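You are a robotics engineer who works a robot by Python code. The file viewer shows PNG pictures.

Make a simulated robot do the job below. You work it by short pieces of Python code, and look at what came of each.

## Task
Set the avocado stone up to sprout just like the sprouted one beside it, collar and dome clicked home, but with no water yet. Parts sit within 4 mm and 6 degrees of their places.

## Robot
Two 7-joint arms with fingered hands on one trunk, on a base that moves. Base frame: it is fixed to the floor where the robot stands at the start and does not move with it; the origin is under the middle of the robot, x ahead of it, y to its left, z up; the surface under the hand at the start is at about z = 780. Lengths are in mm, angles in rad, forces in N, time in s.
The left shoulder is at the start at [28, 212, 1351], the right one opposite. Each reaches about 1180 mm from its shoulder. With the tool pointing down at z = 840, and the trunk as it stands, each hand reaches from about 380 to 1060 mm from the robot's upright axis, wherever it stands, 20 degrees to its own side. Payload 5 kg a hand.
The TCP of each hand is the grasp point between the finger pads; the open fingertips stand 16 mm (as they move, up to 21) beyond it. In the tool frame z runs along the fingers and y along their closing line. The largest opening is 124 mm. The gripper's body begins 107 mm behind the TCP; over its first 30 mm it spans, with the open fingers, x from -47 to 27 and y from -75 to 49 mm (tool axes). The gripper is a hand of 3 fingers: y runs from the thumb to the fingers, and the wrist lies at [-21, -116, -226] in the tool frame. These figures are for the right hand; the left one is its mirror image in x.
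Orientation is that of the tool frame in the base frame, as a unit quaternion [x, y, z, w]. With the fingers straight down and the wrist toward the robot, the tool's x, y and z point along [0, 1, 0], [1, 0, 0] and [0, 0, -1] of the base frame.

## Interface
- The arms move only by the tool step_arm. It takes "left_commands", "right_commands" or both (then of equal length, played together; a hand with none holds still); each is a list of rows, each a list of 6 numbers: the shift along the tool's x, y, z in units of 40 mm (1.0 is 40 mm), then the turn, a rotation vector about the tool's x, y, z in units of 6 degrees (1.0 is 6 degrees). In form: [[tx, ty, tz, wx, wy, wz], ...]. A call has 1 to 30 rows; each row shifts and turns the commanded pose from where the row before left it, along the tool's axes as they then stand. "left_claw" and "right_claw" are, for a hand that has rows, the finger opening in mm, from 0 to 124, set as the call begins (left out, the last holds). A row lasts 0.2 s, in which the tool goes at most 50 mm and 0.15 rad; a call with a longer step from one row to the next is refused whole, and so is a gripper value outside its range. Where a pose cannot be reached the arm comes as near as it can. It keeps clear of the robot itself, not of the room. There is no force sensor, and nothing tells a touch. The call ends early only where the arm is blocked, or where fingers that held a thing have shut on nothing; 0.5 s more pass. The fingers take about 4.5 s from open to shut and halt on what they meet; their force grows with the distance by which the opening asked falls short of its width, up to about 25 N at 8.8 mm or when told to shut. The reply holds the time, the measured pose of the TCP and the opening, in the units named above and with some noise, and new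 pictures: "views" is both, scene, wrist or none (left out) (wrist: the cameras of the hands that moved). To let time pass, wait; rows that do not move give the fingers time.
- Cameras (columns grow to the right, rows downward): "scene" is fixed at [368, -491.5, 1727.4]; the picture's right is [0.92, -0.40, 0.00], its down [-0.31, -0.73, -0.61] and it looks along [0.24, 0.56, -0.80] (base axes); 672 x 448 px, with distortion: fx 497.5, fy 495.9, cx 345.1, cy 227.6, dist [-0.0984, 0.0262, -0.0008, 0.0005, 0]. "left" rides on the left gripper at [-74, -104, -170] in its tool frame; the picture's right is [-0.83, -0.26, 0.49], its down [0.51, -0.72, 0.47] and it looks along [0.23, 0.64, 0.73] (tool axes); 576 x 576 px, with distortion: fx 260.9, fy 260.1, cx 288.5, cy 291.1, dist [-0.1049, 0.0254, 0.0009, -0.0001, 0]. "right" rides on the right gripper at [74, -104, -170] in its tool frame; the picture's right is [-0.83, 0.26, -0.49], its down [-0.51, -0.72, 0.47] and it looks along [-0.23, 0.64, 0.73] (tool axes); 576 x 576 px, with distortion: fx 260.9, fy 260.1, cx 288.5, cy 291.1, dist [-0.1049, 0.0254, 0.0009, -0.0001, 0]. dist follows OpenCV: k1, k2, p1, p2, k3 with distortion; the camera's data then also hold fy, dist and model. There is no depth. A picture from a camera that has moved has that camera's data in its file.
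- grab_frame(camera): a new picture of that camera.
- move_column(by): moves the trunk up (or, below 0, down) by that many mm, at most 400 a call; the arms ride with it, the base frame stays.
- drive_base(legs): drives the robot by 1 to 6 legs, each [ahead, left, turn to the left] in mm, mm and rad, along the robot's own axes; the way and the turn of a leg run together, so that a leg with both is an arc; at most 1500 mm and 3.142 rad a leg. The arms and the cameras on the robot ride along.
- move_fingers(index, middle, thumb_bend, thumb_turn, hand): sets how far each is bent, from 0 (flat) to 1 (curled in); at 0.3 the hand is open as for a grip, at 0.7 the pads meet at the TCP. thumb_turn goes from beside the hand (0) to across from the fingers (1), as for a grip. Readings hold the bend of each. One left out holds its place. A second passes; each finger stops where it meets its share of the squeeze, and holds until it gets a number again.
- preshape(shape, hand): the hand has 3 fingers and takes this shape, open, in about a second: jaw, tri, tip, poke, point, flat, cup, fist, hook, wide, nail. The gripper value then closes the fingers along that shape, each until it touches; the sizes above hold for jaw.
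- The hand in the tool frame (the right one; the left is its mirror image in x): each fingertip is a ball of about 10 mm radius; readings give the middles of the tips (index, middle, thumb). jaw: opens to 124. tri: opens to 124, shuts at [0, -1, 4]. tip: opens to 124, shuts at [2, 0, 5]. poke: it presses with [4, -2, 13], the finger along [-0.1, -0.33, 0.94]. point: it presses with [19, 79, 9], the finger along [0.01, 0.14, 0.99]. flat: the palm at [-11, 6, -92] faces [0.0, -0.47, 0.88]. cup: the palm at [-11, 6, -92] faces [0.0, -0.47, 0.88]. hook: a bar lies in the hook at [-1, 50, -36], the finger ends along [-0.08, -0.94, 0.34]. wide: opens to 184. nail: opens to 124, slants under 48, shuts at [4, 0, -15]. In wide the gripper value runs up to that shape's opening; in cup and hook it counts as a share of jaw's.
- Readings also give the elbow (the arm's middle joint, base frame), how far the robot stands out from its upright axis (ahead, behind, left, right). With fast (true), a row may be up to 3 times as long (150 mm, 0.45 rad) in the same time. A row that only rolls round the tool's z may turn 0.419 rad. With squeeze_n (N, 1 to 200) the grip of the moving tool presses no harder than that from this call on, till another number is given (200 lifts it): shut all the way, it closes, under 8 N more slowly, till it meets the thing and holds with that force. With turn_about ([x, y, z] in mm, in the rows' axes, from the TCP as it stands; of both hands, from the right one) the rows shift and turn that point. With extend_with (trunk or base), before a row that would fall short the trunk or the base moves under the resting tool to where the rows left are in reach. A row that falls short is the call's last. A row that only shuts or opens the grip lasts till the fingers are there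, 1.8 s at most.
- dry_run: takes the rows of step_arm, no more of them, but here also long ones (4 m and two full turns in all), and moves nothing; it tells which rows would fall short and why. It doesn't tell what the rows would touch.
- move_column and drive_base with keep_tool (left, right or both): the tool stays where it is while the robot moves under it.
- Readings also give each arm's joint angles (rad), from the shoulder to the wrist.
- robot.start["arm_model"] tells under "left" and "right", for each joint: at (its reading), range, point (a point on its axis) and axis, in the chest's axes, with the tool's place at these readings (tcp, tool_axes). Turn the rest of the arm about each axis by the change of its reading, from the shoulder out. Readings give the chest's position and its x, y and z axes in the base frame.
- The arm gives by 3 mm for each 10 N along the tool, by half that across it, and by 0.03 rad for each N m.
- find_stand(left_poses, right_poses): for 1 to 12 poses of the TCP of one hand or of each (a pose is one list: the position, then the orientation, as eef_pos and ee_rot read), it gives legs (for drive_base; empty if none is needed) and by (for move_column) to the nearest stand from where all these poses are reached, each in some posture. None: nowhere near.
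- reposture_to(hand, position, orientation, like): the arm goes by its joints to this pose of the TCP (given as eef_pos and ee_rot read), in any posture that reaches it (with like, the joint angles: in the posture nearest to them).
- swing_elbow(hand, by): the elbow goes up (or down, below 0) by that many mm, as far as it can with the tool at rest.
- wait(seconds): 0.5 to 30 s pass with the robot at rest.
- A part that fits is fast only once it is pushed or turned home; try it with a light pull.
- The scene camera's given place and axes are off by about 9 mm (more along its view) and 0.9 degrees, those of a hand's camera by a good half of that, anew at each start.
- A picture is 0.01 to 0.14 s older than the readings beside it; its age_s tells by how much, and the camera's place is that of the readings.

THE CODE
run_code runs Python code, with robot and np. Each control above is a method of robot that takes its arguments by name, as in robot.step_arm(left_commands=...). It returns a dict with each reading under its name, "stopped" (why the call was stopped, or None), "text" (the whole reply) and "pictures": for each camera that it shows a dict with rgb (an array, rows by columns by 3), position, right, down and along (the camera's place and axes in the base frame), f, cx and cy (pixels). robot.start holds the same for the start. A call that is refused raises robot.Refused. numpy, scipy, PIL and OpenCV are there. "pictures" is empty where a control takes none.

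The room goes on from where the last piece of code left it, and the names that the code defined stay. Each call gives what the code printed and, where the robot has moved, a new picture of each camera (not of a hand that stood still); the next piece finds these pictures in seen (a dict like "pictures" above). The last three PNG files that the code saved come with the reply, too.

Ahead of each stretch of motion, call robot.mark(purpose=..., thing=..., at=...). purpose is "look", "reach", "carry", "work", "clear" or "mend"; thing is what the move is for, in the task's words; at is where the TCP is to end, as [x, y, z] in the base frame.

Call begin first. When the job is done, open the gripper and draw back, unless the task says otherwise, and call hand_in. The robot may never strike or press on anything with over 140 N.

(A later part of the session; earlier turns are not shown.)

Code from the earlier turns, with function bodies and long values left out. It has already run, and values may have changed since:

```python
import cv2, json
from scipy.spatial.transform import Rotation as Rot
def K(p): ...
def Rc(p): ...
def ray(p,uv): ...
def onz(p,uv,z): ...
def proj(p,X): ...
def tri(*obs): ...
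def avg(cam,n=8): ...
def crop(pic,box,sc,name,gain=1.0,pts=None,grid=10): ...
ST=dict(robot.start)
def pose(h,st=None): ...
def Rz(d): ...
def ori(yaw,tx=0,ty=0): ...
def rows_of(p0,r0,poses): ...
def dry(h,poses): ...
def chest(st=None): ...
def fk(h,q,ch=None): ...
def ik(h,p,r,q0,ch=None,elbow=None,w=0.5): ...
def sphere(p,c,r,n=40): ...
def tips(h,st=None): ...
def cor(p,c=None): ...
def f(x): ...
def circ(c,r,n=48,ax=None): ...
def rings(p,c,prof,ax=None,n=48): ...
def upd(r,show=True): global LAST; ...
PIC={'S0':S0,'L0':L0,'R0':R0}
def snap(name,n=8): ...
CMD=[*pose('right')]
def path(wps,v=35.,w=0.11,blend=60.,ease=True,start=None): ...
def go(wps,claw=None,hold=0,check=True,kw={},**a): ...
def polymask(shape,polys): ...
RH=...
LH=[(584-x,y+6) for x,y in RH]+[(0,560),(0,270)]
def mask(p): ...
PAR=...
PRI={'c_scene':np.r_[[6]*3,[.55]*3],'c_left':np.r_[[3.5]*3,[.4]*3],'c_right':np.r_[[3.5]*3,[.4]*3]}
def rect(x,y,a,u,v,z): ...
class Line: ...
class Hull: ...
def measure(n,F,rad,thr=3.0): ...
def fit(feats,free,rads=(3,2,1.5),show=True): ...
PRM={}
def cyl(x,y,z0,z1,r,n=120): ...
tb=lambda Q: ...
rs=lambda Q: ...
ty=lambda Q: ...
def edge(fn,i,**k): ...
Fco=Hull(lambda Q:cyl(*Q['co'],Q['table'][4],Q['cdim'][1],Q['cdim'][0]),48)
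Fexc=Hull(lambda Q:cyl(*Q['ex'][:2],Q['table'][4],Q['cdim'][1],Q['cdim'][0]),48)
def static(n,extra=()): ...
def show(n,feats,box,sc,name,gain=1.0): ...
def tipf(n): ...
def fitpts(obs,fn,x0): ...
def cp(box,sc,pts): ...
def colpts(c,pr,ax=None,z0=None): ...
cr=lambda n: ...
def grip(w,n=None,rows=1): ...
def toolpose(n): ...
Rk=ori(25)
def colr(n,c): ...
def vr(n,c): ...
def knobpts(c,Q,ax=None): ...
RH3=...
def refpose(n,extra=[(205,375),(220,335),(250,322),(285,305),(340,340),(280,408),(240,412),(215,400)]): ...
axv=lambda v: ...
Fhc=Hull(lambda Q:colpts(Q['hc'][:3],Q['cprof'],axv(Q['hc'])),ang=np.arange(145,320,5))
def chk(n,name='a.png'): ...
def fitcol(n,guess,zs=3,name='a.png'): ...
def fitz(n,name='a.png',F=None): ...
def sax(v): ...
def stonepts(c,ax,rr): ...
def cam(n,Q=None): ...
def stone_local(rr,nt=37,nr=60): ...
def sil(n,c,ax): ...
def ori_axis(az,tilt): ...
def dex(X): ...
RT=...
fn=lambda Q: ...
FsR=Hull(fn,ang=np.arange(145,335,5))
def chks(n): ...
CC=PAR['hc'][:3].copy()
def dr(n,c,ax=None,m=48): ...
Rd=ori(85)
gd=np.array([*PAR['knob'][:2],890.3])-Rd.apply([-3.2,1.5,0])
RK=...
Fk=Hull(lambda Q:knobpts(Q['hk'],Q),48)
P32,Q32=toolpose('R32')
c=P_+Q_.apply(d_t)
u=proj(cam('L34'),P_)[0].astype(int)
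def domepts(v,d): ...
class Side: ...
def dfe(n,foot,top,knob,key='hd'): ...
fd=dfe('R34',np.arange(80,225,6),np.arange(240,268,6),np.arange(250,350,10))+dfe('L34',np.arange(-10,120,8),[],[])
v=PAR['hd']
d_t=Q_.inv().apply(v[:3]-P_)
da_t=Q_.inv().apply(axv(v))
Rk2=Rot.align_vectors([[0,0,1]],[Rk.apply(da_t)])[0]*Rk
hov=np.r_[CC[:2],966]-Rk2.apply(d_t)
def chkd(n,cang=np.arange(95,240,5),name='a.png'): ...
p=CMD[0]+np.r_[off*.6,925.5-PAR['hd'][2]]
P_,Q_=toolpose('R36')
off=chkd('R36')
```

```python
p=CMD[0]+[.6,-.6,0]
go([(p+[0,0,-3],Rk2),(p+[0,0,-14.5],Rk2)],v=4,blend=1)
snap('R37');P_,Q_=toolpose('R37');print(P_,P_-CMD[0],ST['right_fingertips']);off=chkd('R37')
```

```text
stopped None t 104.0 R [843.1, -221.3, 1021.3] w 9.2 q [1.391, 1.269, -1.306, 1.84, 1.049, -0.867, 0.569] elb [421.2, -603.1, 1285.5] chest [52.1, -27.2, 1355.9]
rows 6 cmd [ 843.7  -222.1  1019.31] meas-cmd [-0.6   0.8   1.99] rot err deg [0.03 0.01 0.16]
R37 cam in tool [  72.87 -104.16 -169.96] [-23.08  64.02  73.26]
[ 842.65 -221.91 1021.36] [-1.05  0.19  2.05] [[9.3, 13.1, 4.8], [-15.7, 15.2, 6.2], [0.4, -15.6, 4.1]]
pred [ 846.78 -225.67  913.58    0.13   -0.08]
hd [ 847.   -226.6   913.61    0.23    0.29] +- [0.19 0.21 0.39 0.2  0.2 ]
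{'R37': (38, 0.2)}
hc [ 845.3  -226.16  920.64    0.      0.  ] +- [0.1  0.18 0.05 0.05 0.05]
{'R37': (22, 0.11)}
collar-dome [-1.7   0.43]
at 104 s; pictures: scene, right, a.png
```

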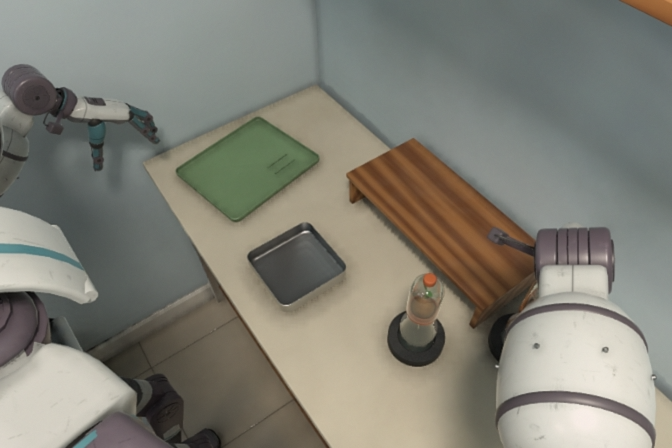

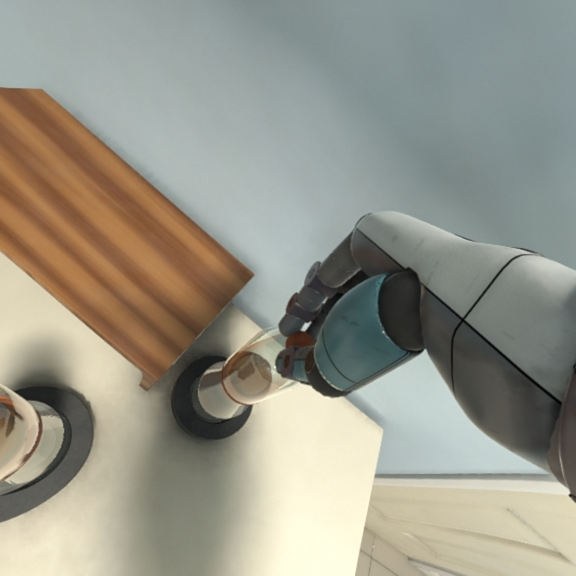

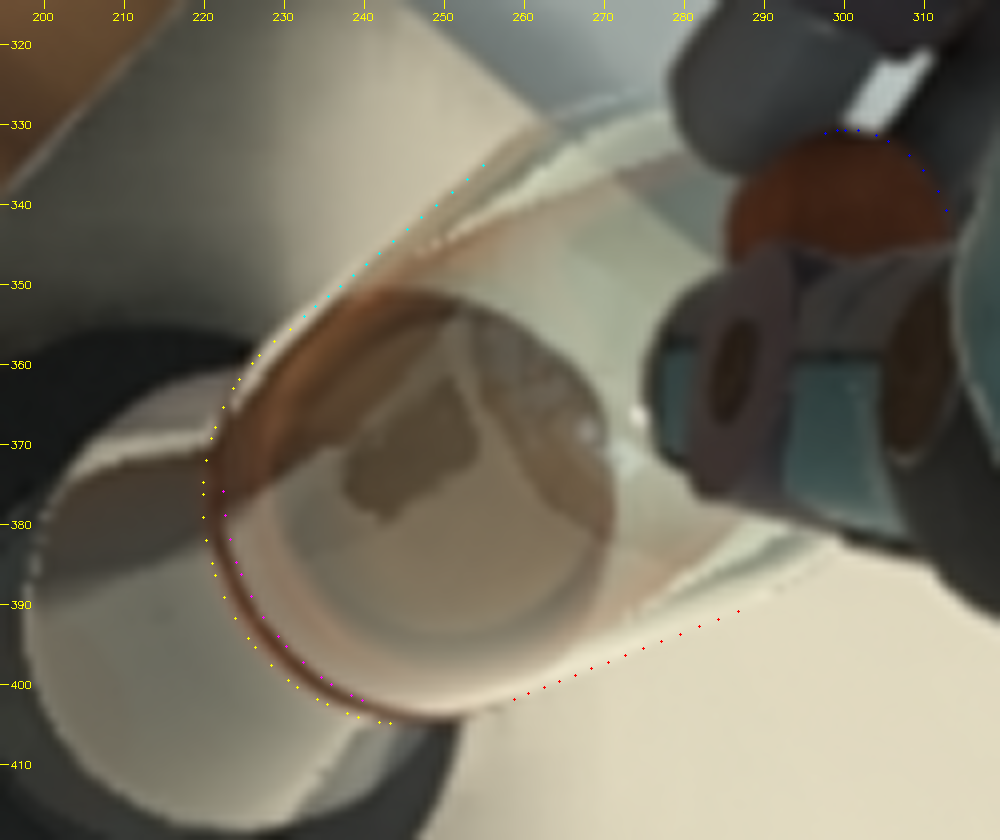

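```python
p0=CMD[0].copy()
robot.mark(purpose='work',thing='dome',at=[p0[0],p0[1],1018])
go([(p0+[-1.4,-2,-13.5],Rk2)],v=3,hold=1)
snap('R38');P_,Q_=toolpose('R38');print(P_,P_-CMD[0],ST['right_fingertips']);off=chkd('R38')
```

```text
stopped None t 105.7 R [840.5, -222.7, 1017.9] w 12.1 q [1.379, 1.272, -1.304, 1.84, 1.033, -0.85, 0.576] elb [422.5, -602.7, 1289.1] chest [49.6, -28.0, 1355.2]
rows 8 cmd [ 842.3  -224.1  1005.81] meas-cmd [-1.8   1.4  12.09] rot err deg [ 0.14 -0.88  0.26]
R38 cam in tool [  71.89 -102.66 -171.7 ] [-23.11  64.04  73.24]
[ 841.8  -223.6  1019.88] [-0.5   0.5  14.07] [[9.3, 13.1, 4.8], [-15.8, 15.5, 4.6], [-0.2, -16.1, 2.8]]
pred [ 847.66 -227.23  912.18   -0.78   -0.15]
hd [ 846.49 -226.86  912.21    0.06   -0.08] +- [0.2  0.23 0.39 0.21 0.21]
{'R38': (36, 0.18)}
hc [ 845.09 -226.78  920.64    0.      0.  ] +- [0.12 0.22 0.05 0.05 0.05]
{'R38': (22, 0.16)}
collar-dome [-1.4   0.08]
at 106 s; pictures: scene, a.png
```

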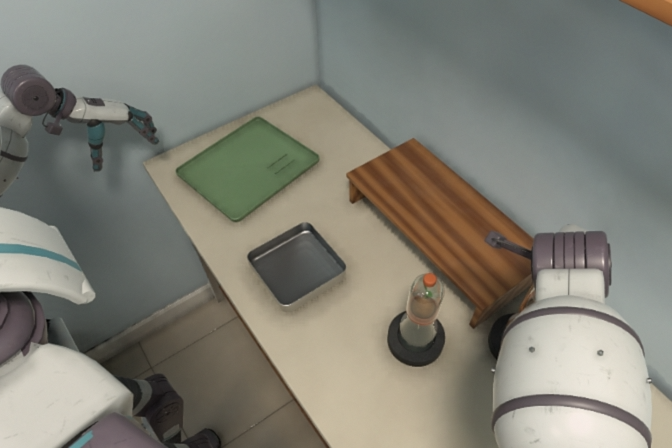

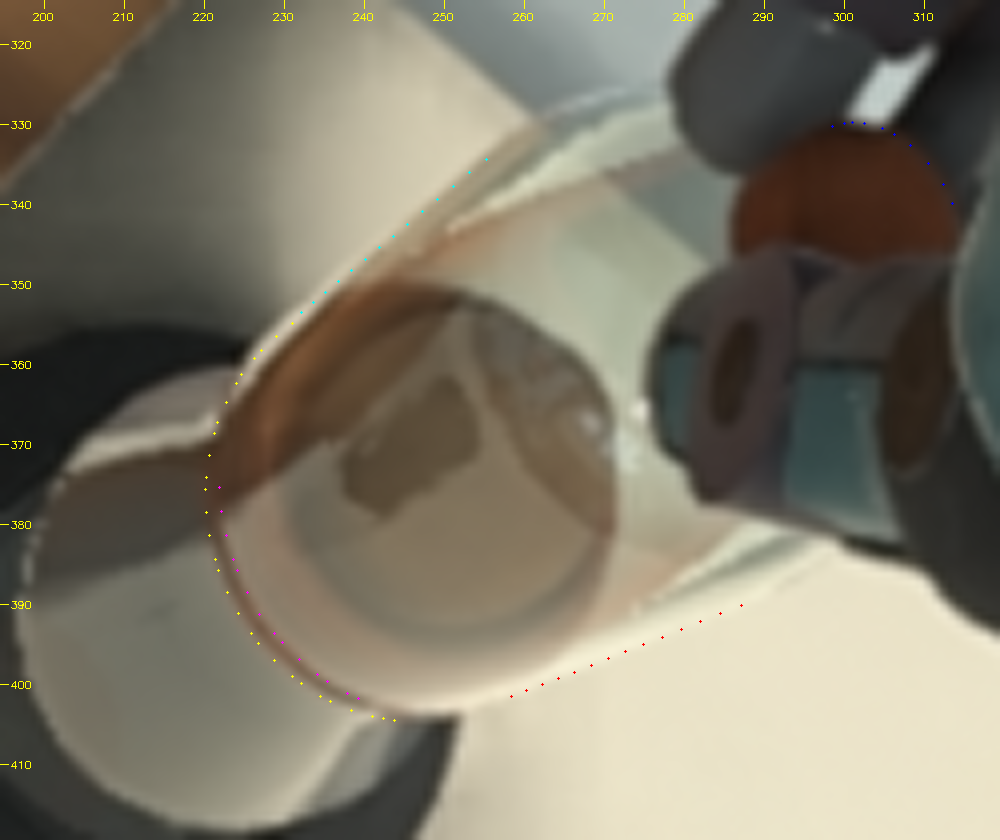

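```python
go([(p0+[-.6,0,5],Rk2)],v=5,hold=1)
snap('R39');P_,Q_=toolpose('R39');print(P_,P_-CMD[0],ST['right_fingertips']);off=chkd('R39')
for n,f_ in(('R38','b.png'),('R39','c.png')): crop(PIC[n],(165,315,320,445),7,f_,pts=colr(n,CC)[1:2]+vr(n,[*CC[:2],787])[1:3])
```

```text
stopped None t 107.4 R [841.1, -222.0, 1026.2] w 11.6 q [1.388, 1.274, -1.293, 1.848, 1.051, -0.876, 0.569] elb [421.9, -602.0, 1290.1] chest [52.3, -27.0, 1356.7]
rows 7 cmd [ 843.1  -222.1  1024.31] meas-cmd [-2.    0.1   1.89] rot err deg [ 0.07 -0.15  0.01]
R39 cam in tool [  72.85 -104.01 -169.01] [-23.06  64.19  73.13]
[ 841.23 -222.41 1025.61] [-1.87 -0.31  1.3 ] [[9.3, 13.1, 4.8], [-15.6, 16.4, 4.9], [-0.2, -16.1, 2.8]]
pred [ 845.88 -226.15  917.85   -0.15   -0.1 ]
hd [ 845.85 -226.91  917.84    0.42    0.24] +- [0.19 0.23 0.39 0.21 0.2 ]
{'R39': (39, 0.2)}
hc [ 846.6  -227.02  920.64    0.      0.  ] +- [0.12 0.21 0.05 0.05 0.05]
{'R39': (21, 0.12)}
collar-dome [ 0.75 -0.11]
at 107 s; pictures: scene, right, a.png, b.png, c.png
```

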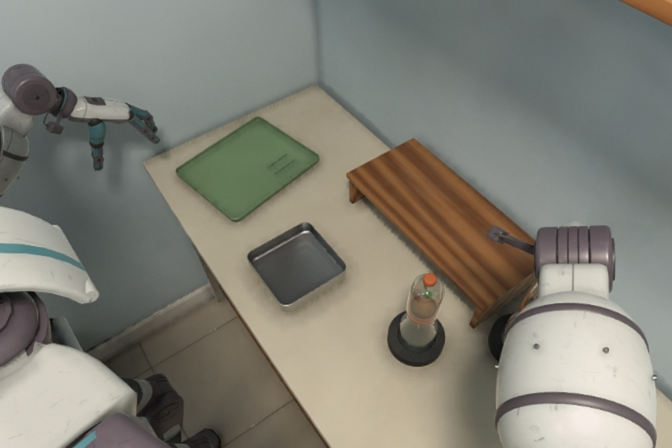

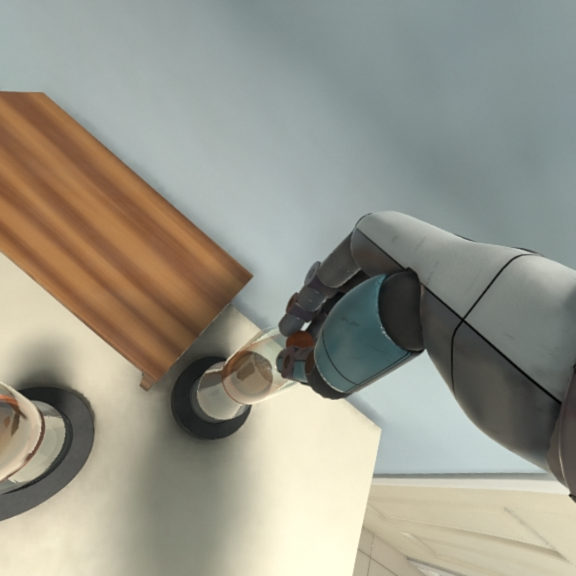

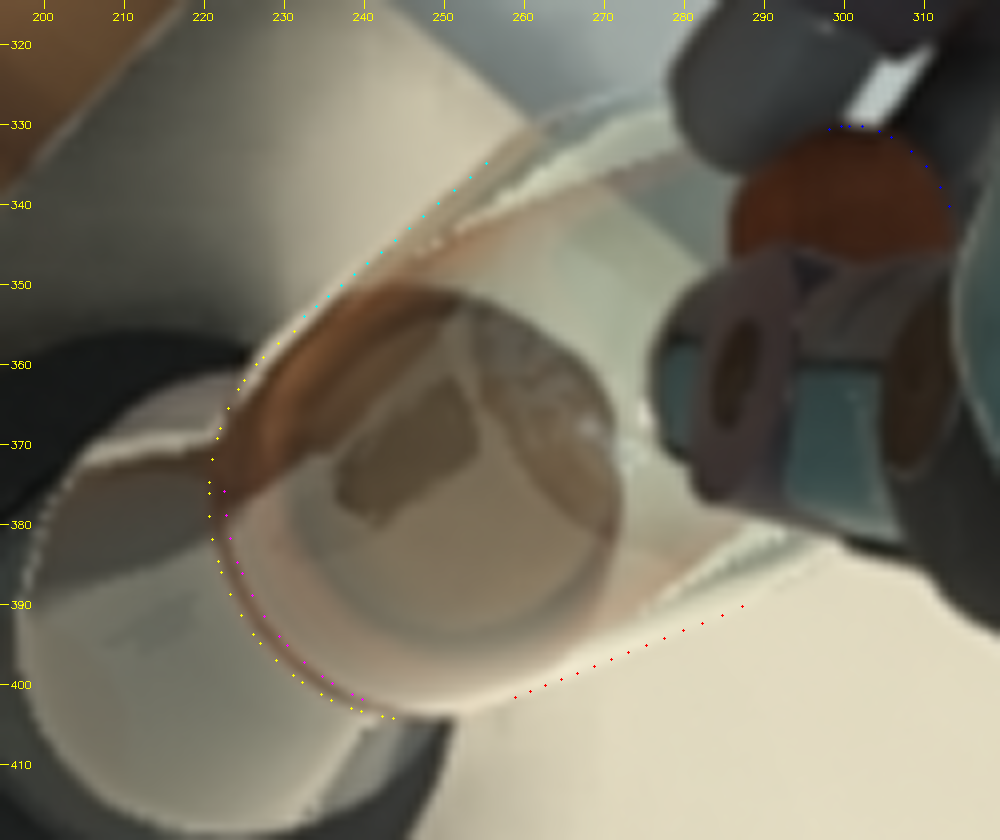

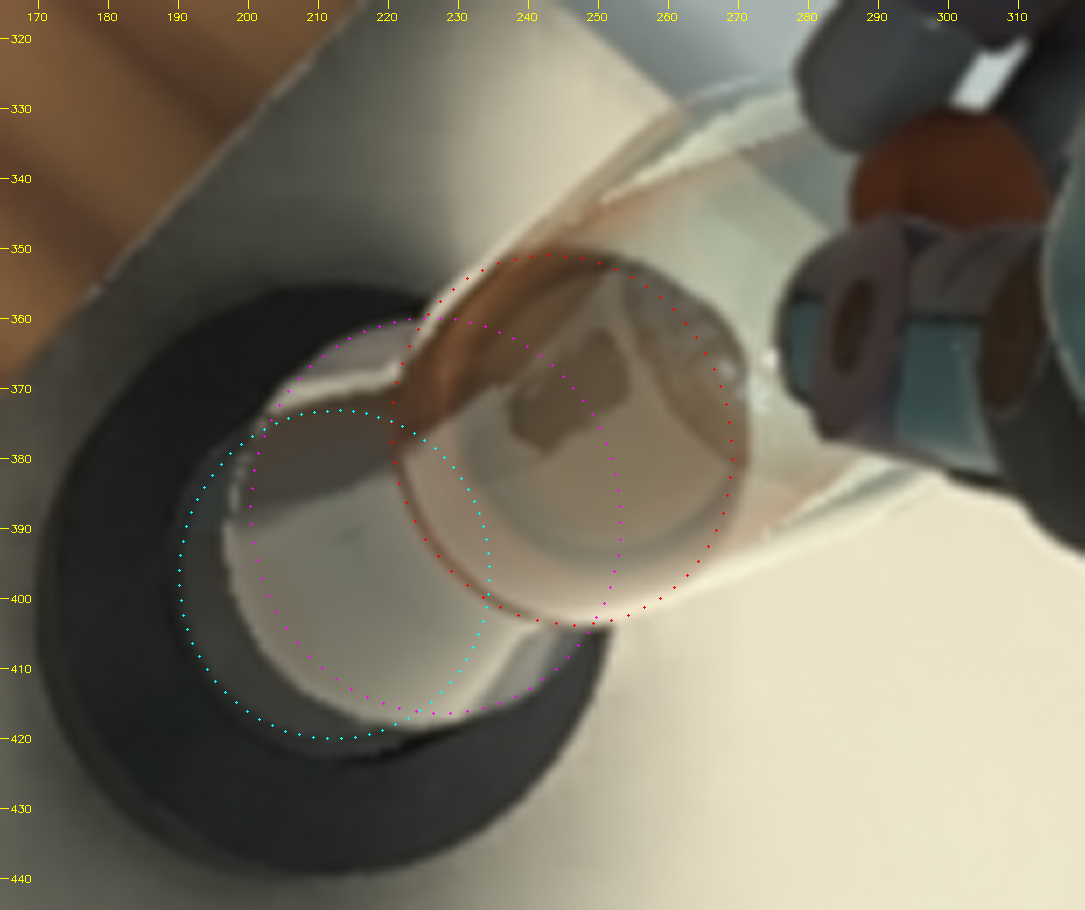

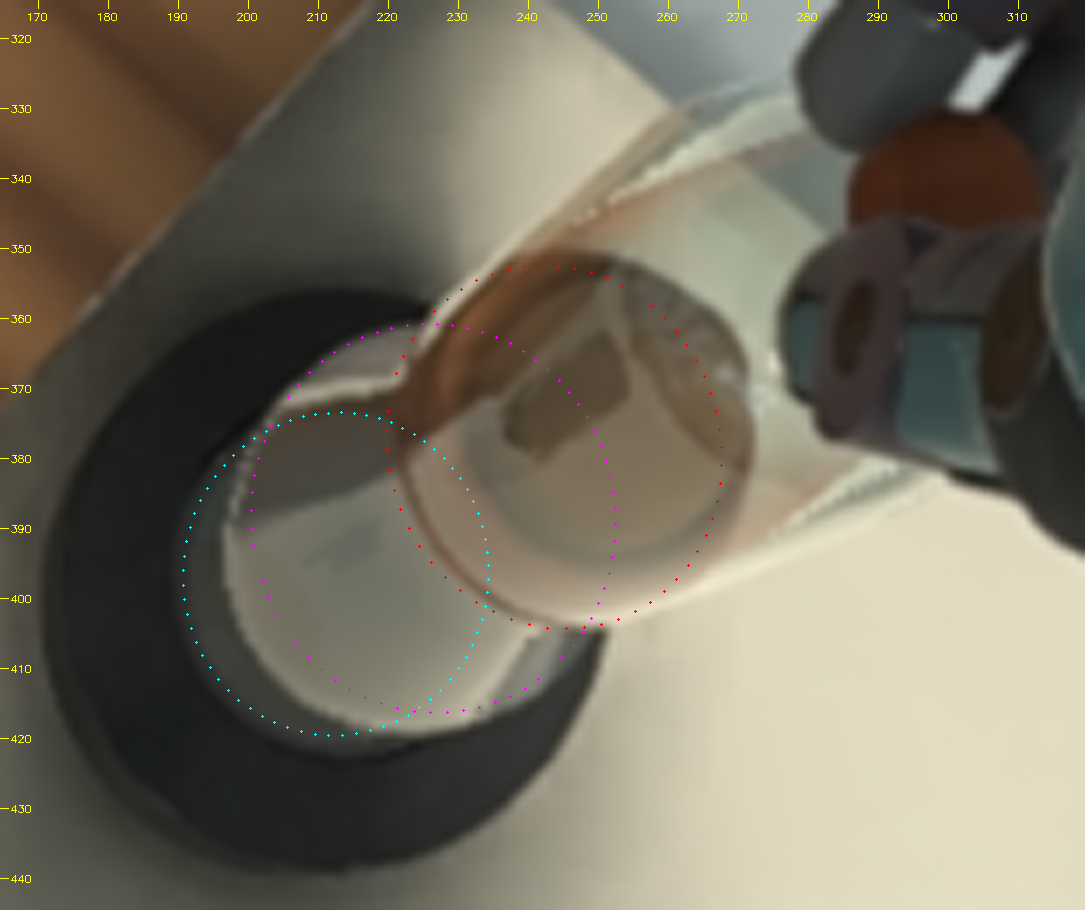

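```python
go([(p0+[-.8,.3,-2.2],Rk2)],v=3)
robot.mark(purpose='clear',thing='dome',at=[785,40,1075])
grip(60,200)
snap('R40');print(toolpose('R40')[0])
W=[([CMD[0][0],CMD[0][1],1080],Rk),([785,40,1075],ori(27))]
ps=path(W,v=35,blend=30)
print([round(min(dex(p+r.apply(t))-rad for p,r in ps)) for t,rad in(([0,-45,0],15),([0,-50,-90],35),([74,-104,-170],20),([-21,-116,-226],85))])
go(W,v=35,blend=30)
snap('R41',14);snap('S41',14);R41['mask']=polymask((576,576),[RT,RH,RH3]);fit(static('R41',[Fco,Fexc]),['d_R41'],(3,1.5))
u=proj(cam('R41'),CC)[0].astype(int);print(u)
crop(R41,(u[0]-80,max(0,u[1]-55),u[0]+100,min(576,u[1]+65)),7,'a.png',gain=1.3,pts=[sil('R41',[*CC[:2],923],[0,0,1])[::3]]+dr('R41',[*CC[:2],911.7],m=32)[::6])
crop(S41,(380,255,580,380),6,'b.png')
```

```text
stopped None t 108.5 R [840.0, -221.9, 1020.1] w 11.6 q [1.379, 1.271, -1.295, 1.843, 1.042, -0.867, 0.572] elb [422.8, -600.2, 1286.5] chest [51.9, -27.1, 1356.7]
rows 5 cmd [ 842.9  -221.8  1017.11] meas-cmd [-2.9  -0.1   2.99] rot err deg [ 0.07 -0.15  0.01]
stopped None t 110.3 R [840.1, -221.9, 1019.6] w 58.2 q [1.379, 1.271, -1.295, 1.843, 1.044, -0.867, 0.572] elb [422.7, -599.5, 1285.7] chest [51.8, -27.0, 1356.7]
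[[9.1, 40.5, 5.4], [-14.7, 39.2, 4.9], [0.3, -41.4, 3.2]] [0.51, 0.51, 0.53, 1.0]
R40 cam in tool [  72.35 -102.24 -169.22] [-23.07  64.05  73.26]
[ 841.78 -222.21 1019.13]
[95, 136, 162, 192]
stopped None t 113.2 R [782.4, 38.0, 1075.9] w 58.5 q [1.515, 0.86, -1.309, 1.913, 0.909, -1.251, 0.906] elb [549.6, -452.0, 1264.3] chest [52.0, -27.8, 1356.4]
rows 12 cmd [ 785.   40. 1075.] meas-cmd [-2.6 -2.   0.9] rot err deg [-0.1   0.06  0.17]
R41 cam in tool [  72.82 -103.1  -170.6 ] [-23.27  64.07  73.17]
d_R41 [-0.36  0.2   0.82  0.02 -0.02 -0.01] +- [0.29 0.29 0.21 0.03 0.04 0.02]
{'R41': (109, 0.1)}
[379 496]
at 113 s; pictures: scene, right, a.png, b.png
```

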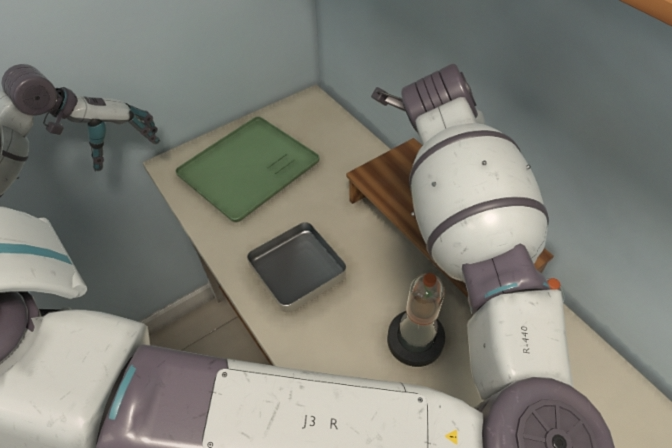

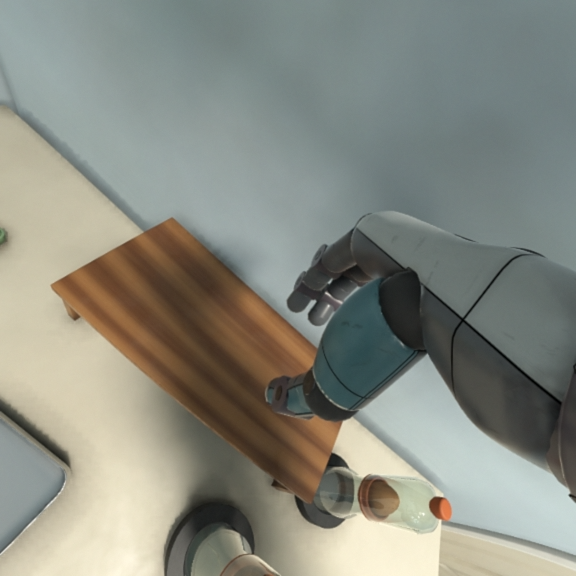

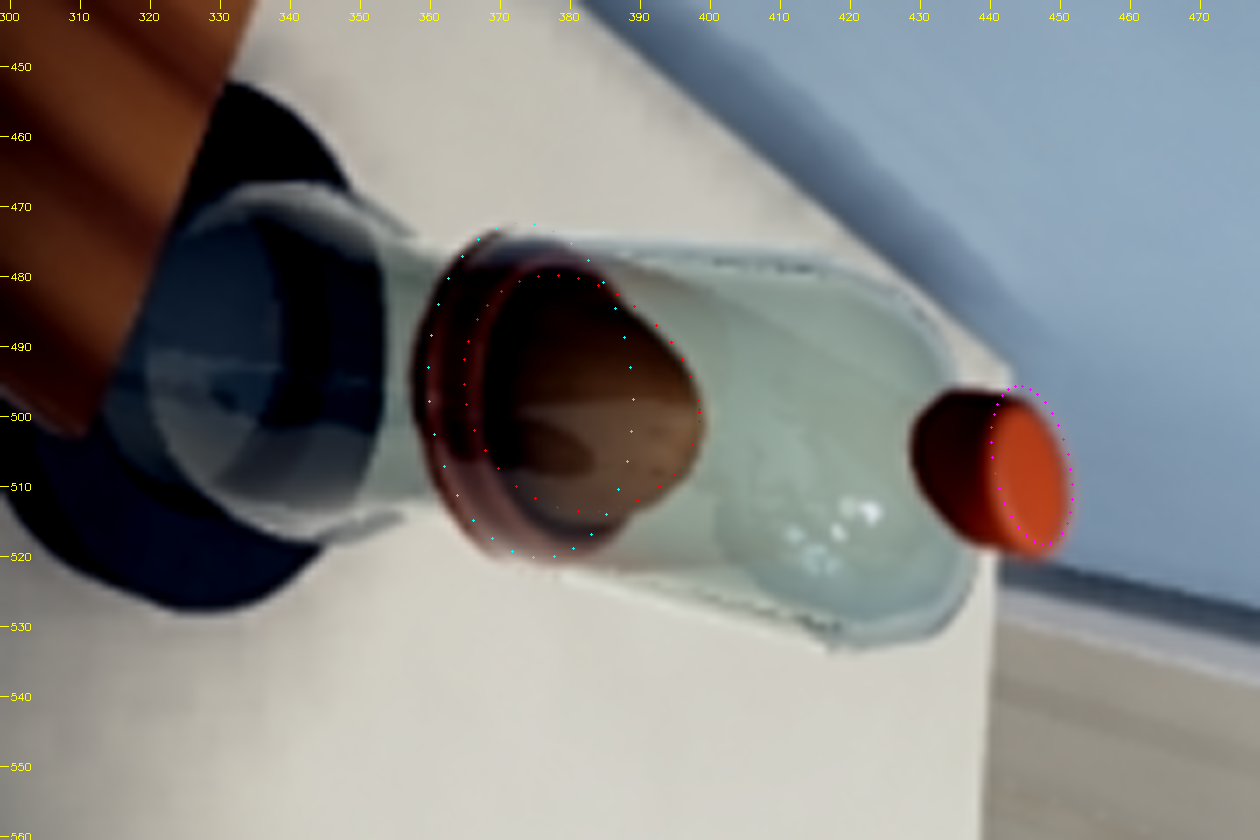

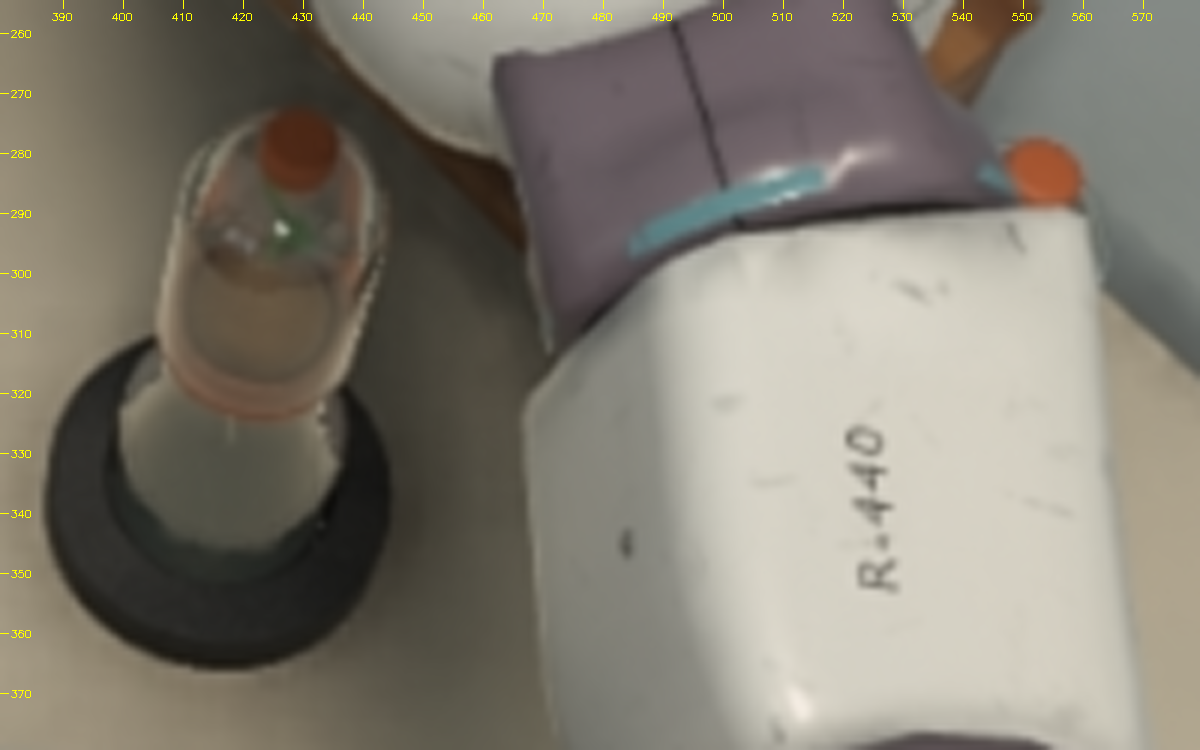

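```python
S41['mask']=S22['mask'];R40['mask']=polymask((576,576),[RH,RH3,[(185,390),(210,355),(320,315),(320,380),(225,425),(195,415)]]);fit(static('R40',[Fco,Fexc]),['d_R40'],(2.5,1.5),False)
PAR['hk']=np.r_[CC[:2],1021.5];PRM['hk']=PAR['hk'].copy();PRI['hk']=np.array([5,5,5.])
Fk2=Hull(Fk.fn,ang=np.arange(235,380,8));Fk2.col=Fk.col
Fk3=Hull(Fk.fn,ang=np.arange(-100,110,8));Fk3.col=Fk.col
Fk4=Hull(Fk.fn,48);Fk4.col=Fk.col;Fk4.usemask=False
fit([('R41',Fk3),('S41',Fk2),('R40',Fk4)],['hk'],(3,1.5));print('coaster',PAR['co'],'example knob z',PAR['ex'][2])
F=Hull(fn if callable(fn) else FsR.fn,ang=np.arange(-48,66,4));F.usemask=False
PAR['hs']=np.r_[PAR['hk'][:2],923,0,0];PRM['hs']=PAR['hs'].copy();PRI['hs']=np.array([1.5,1,1.5,20,20]);fit([('R41',F)],['hs'],(2.5,1.5))
```

```text
hk [ 844.42 -227.15 1022.03] +- [0.1  0.07 0.12]
{'R40': (48, 0.18), 'R41': (27, 0.08), 'S41': (19, 0.1)}
coaster [ 845.48 -226.36] example knob z 1021.9857582417363
hs [ 844.72 -227.4   923.66    0.55   -0.94] +- [0.63 0.8  0.8  2.07 1.6 ]
{'R41': (29, 0.06)}
at 113 s; pictures: none, as the robot has not moved
```

Request:
hand_in()

```text
Handed in.
```

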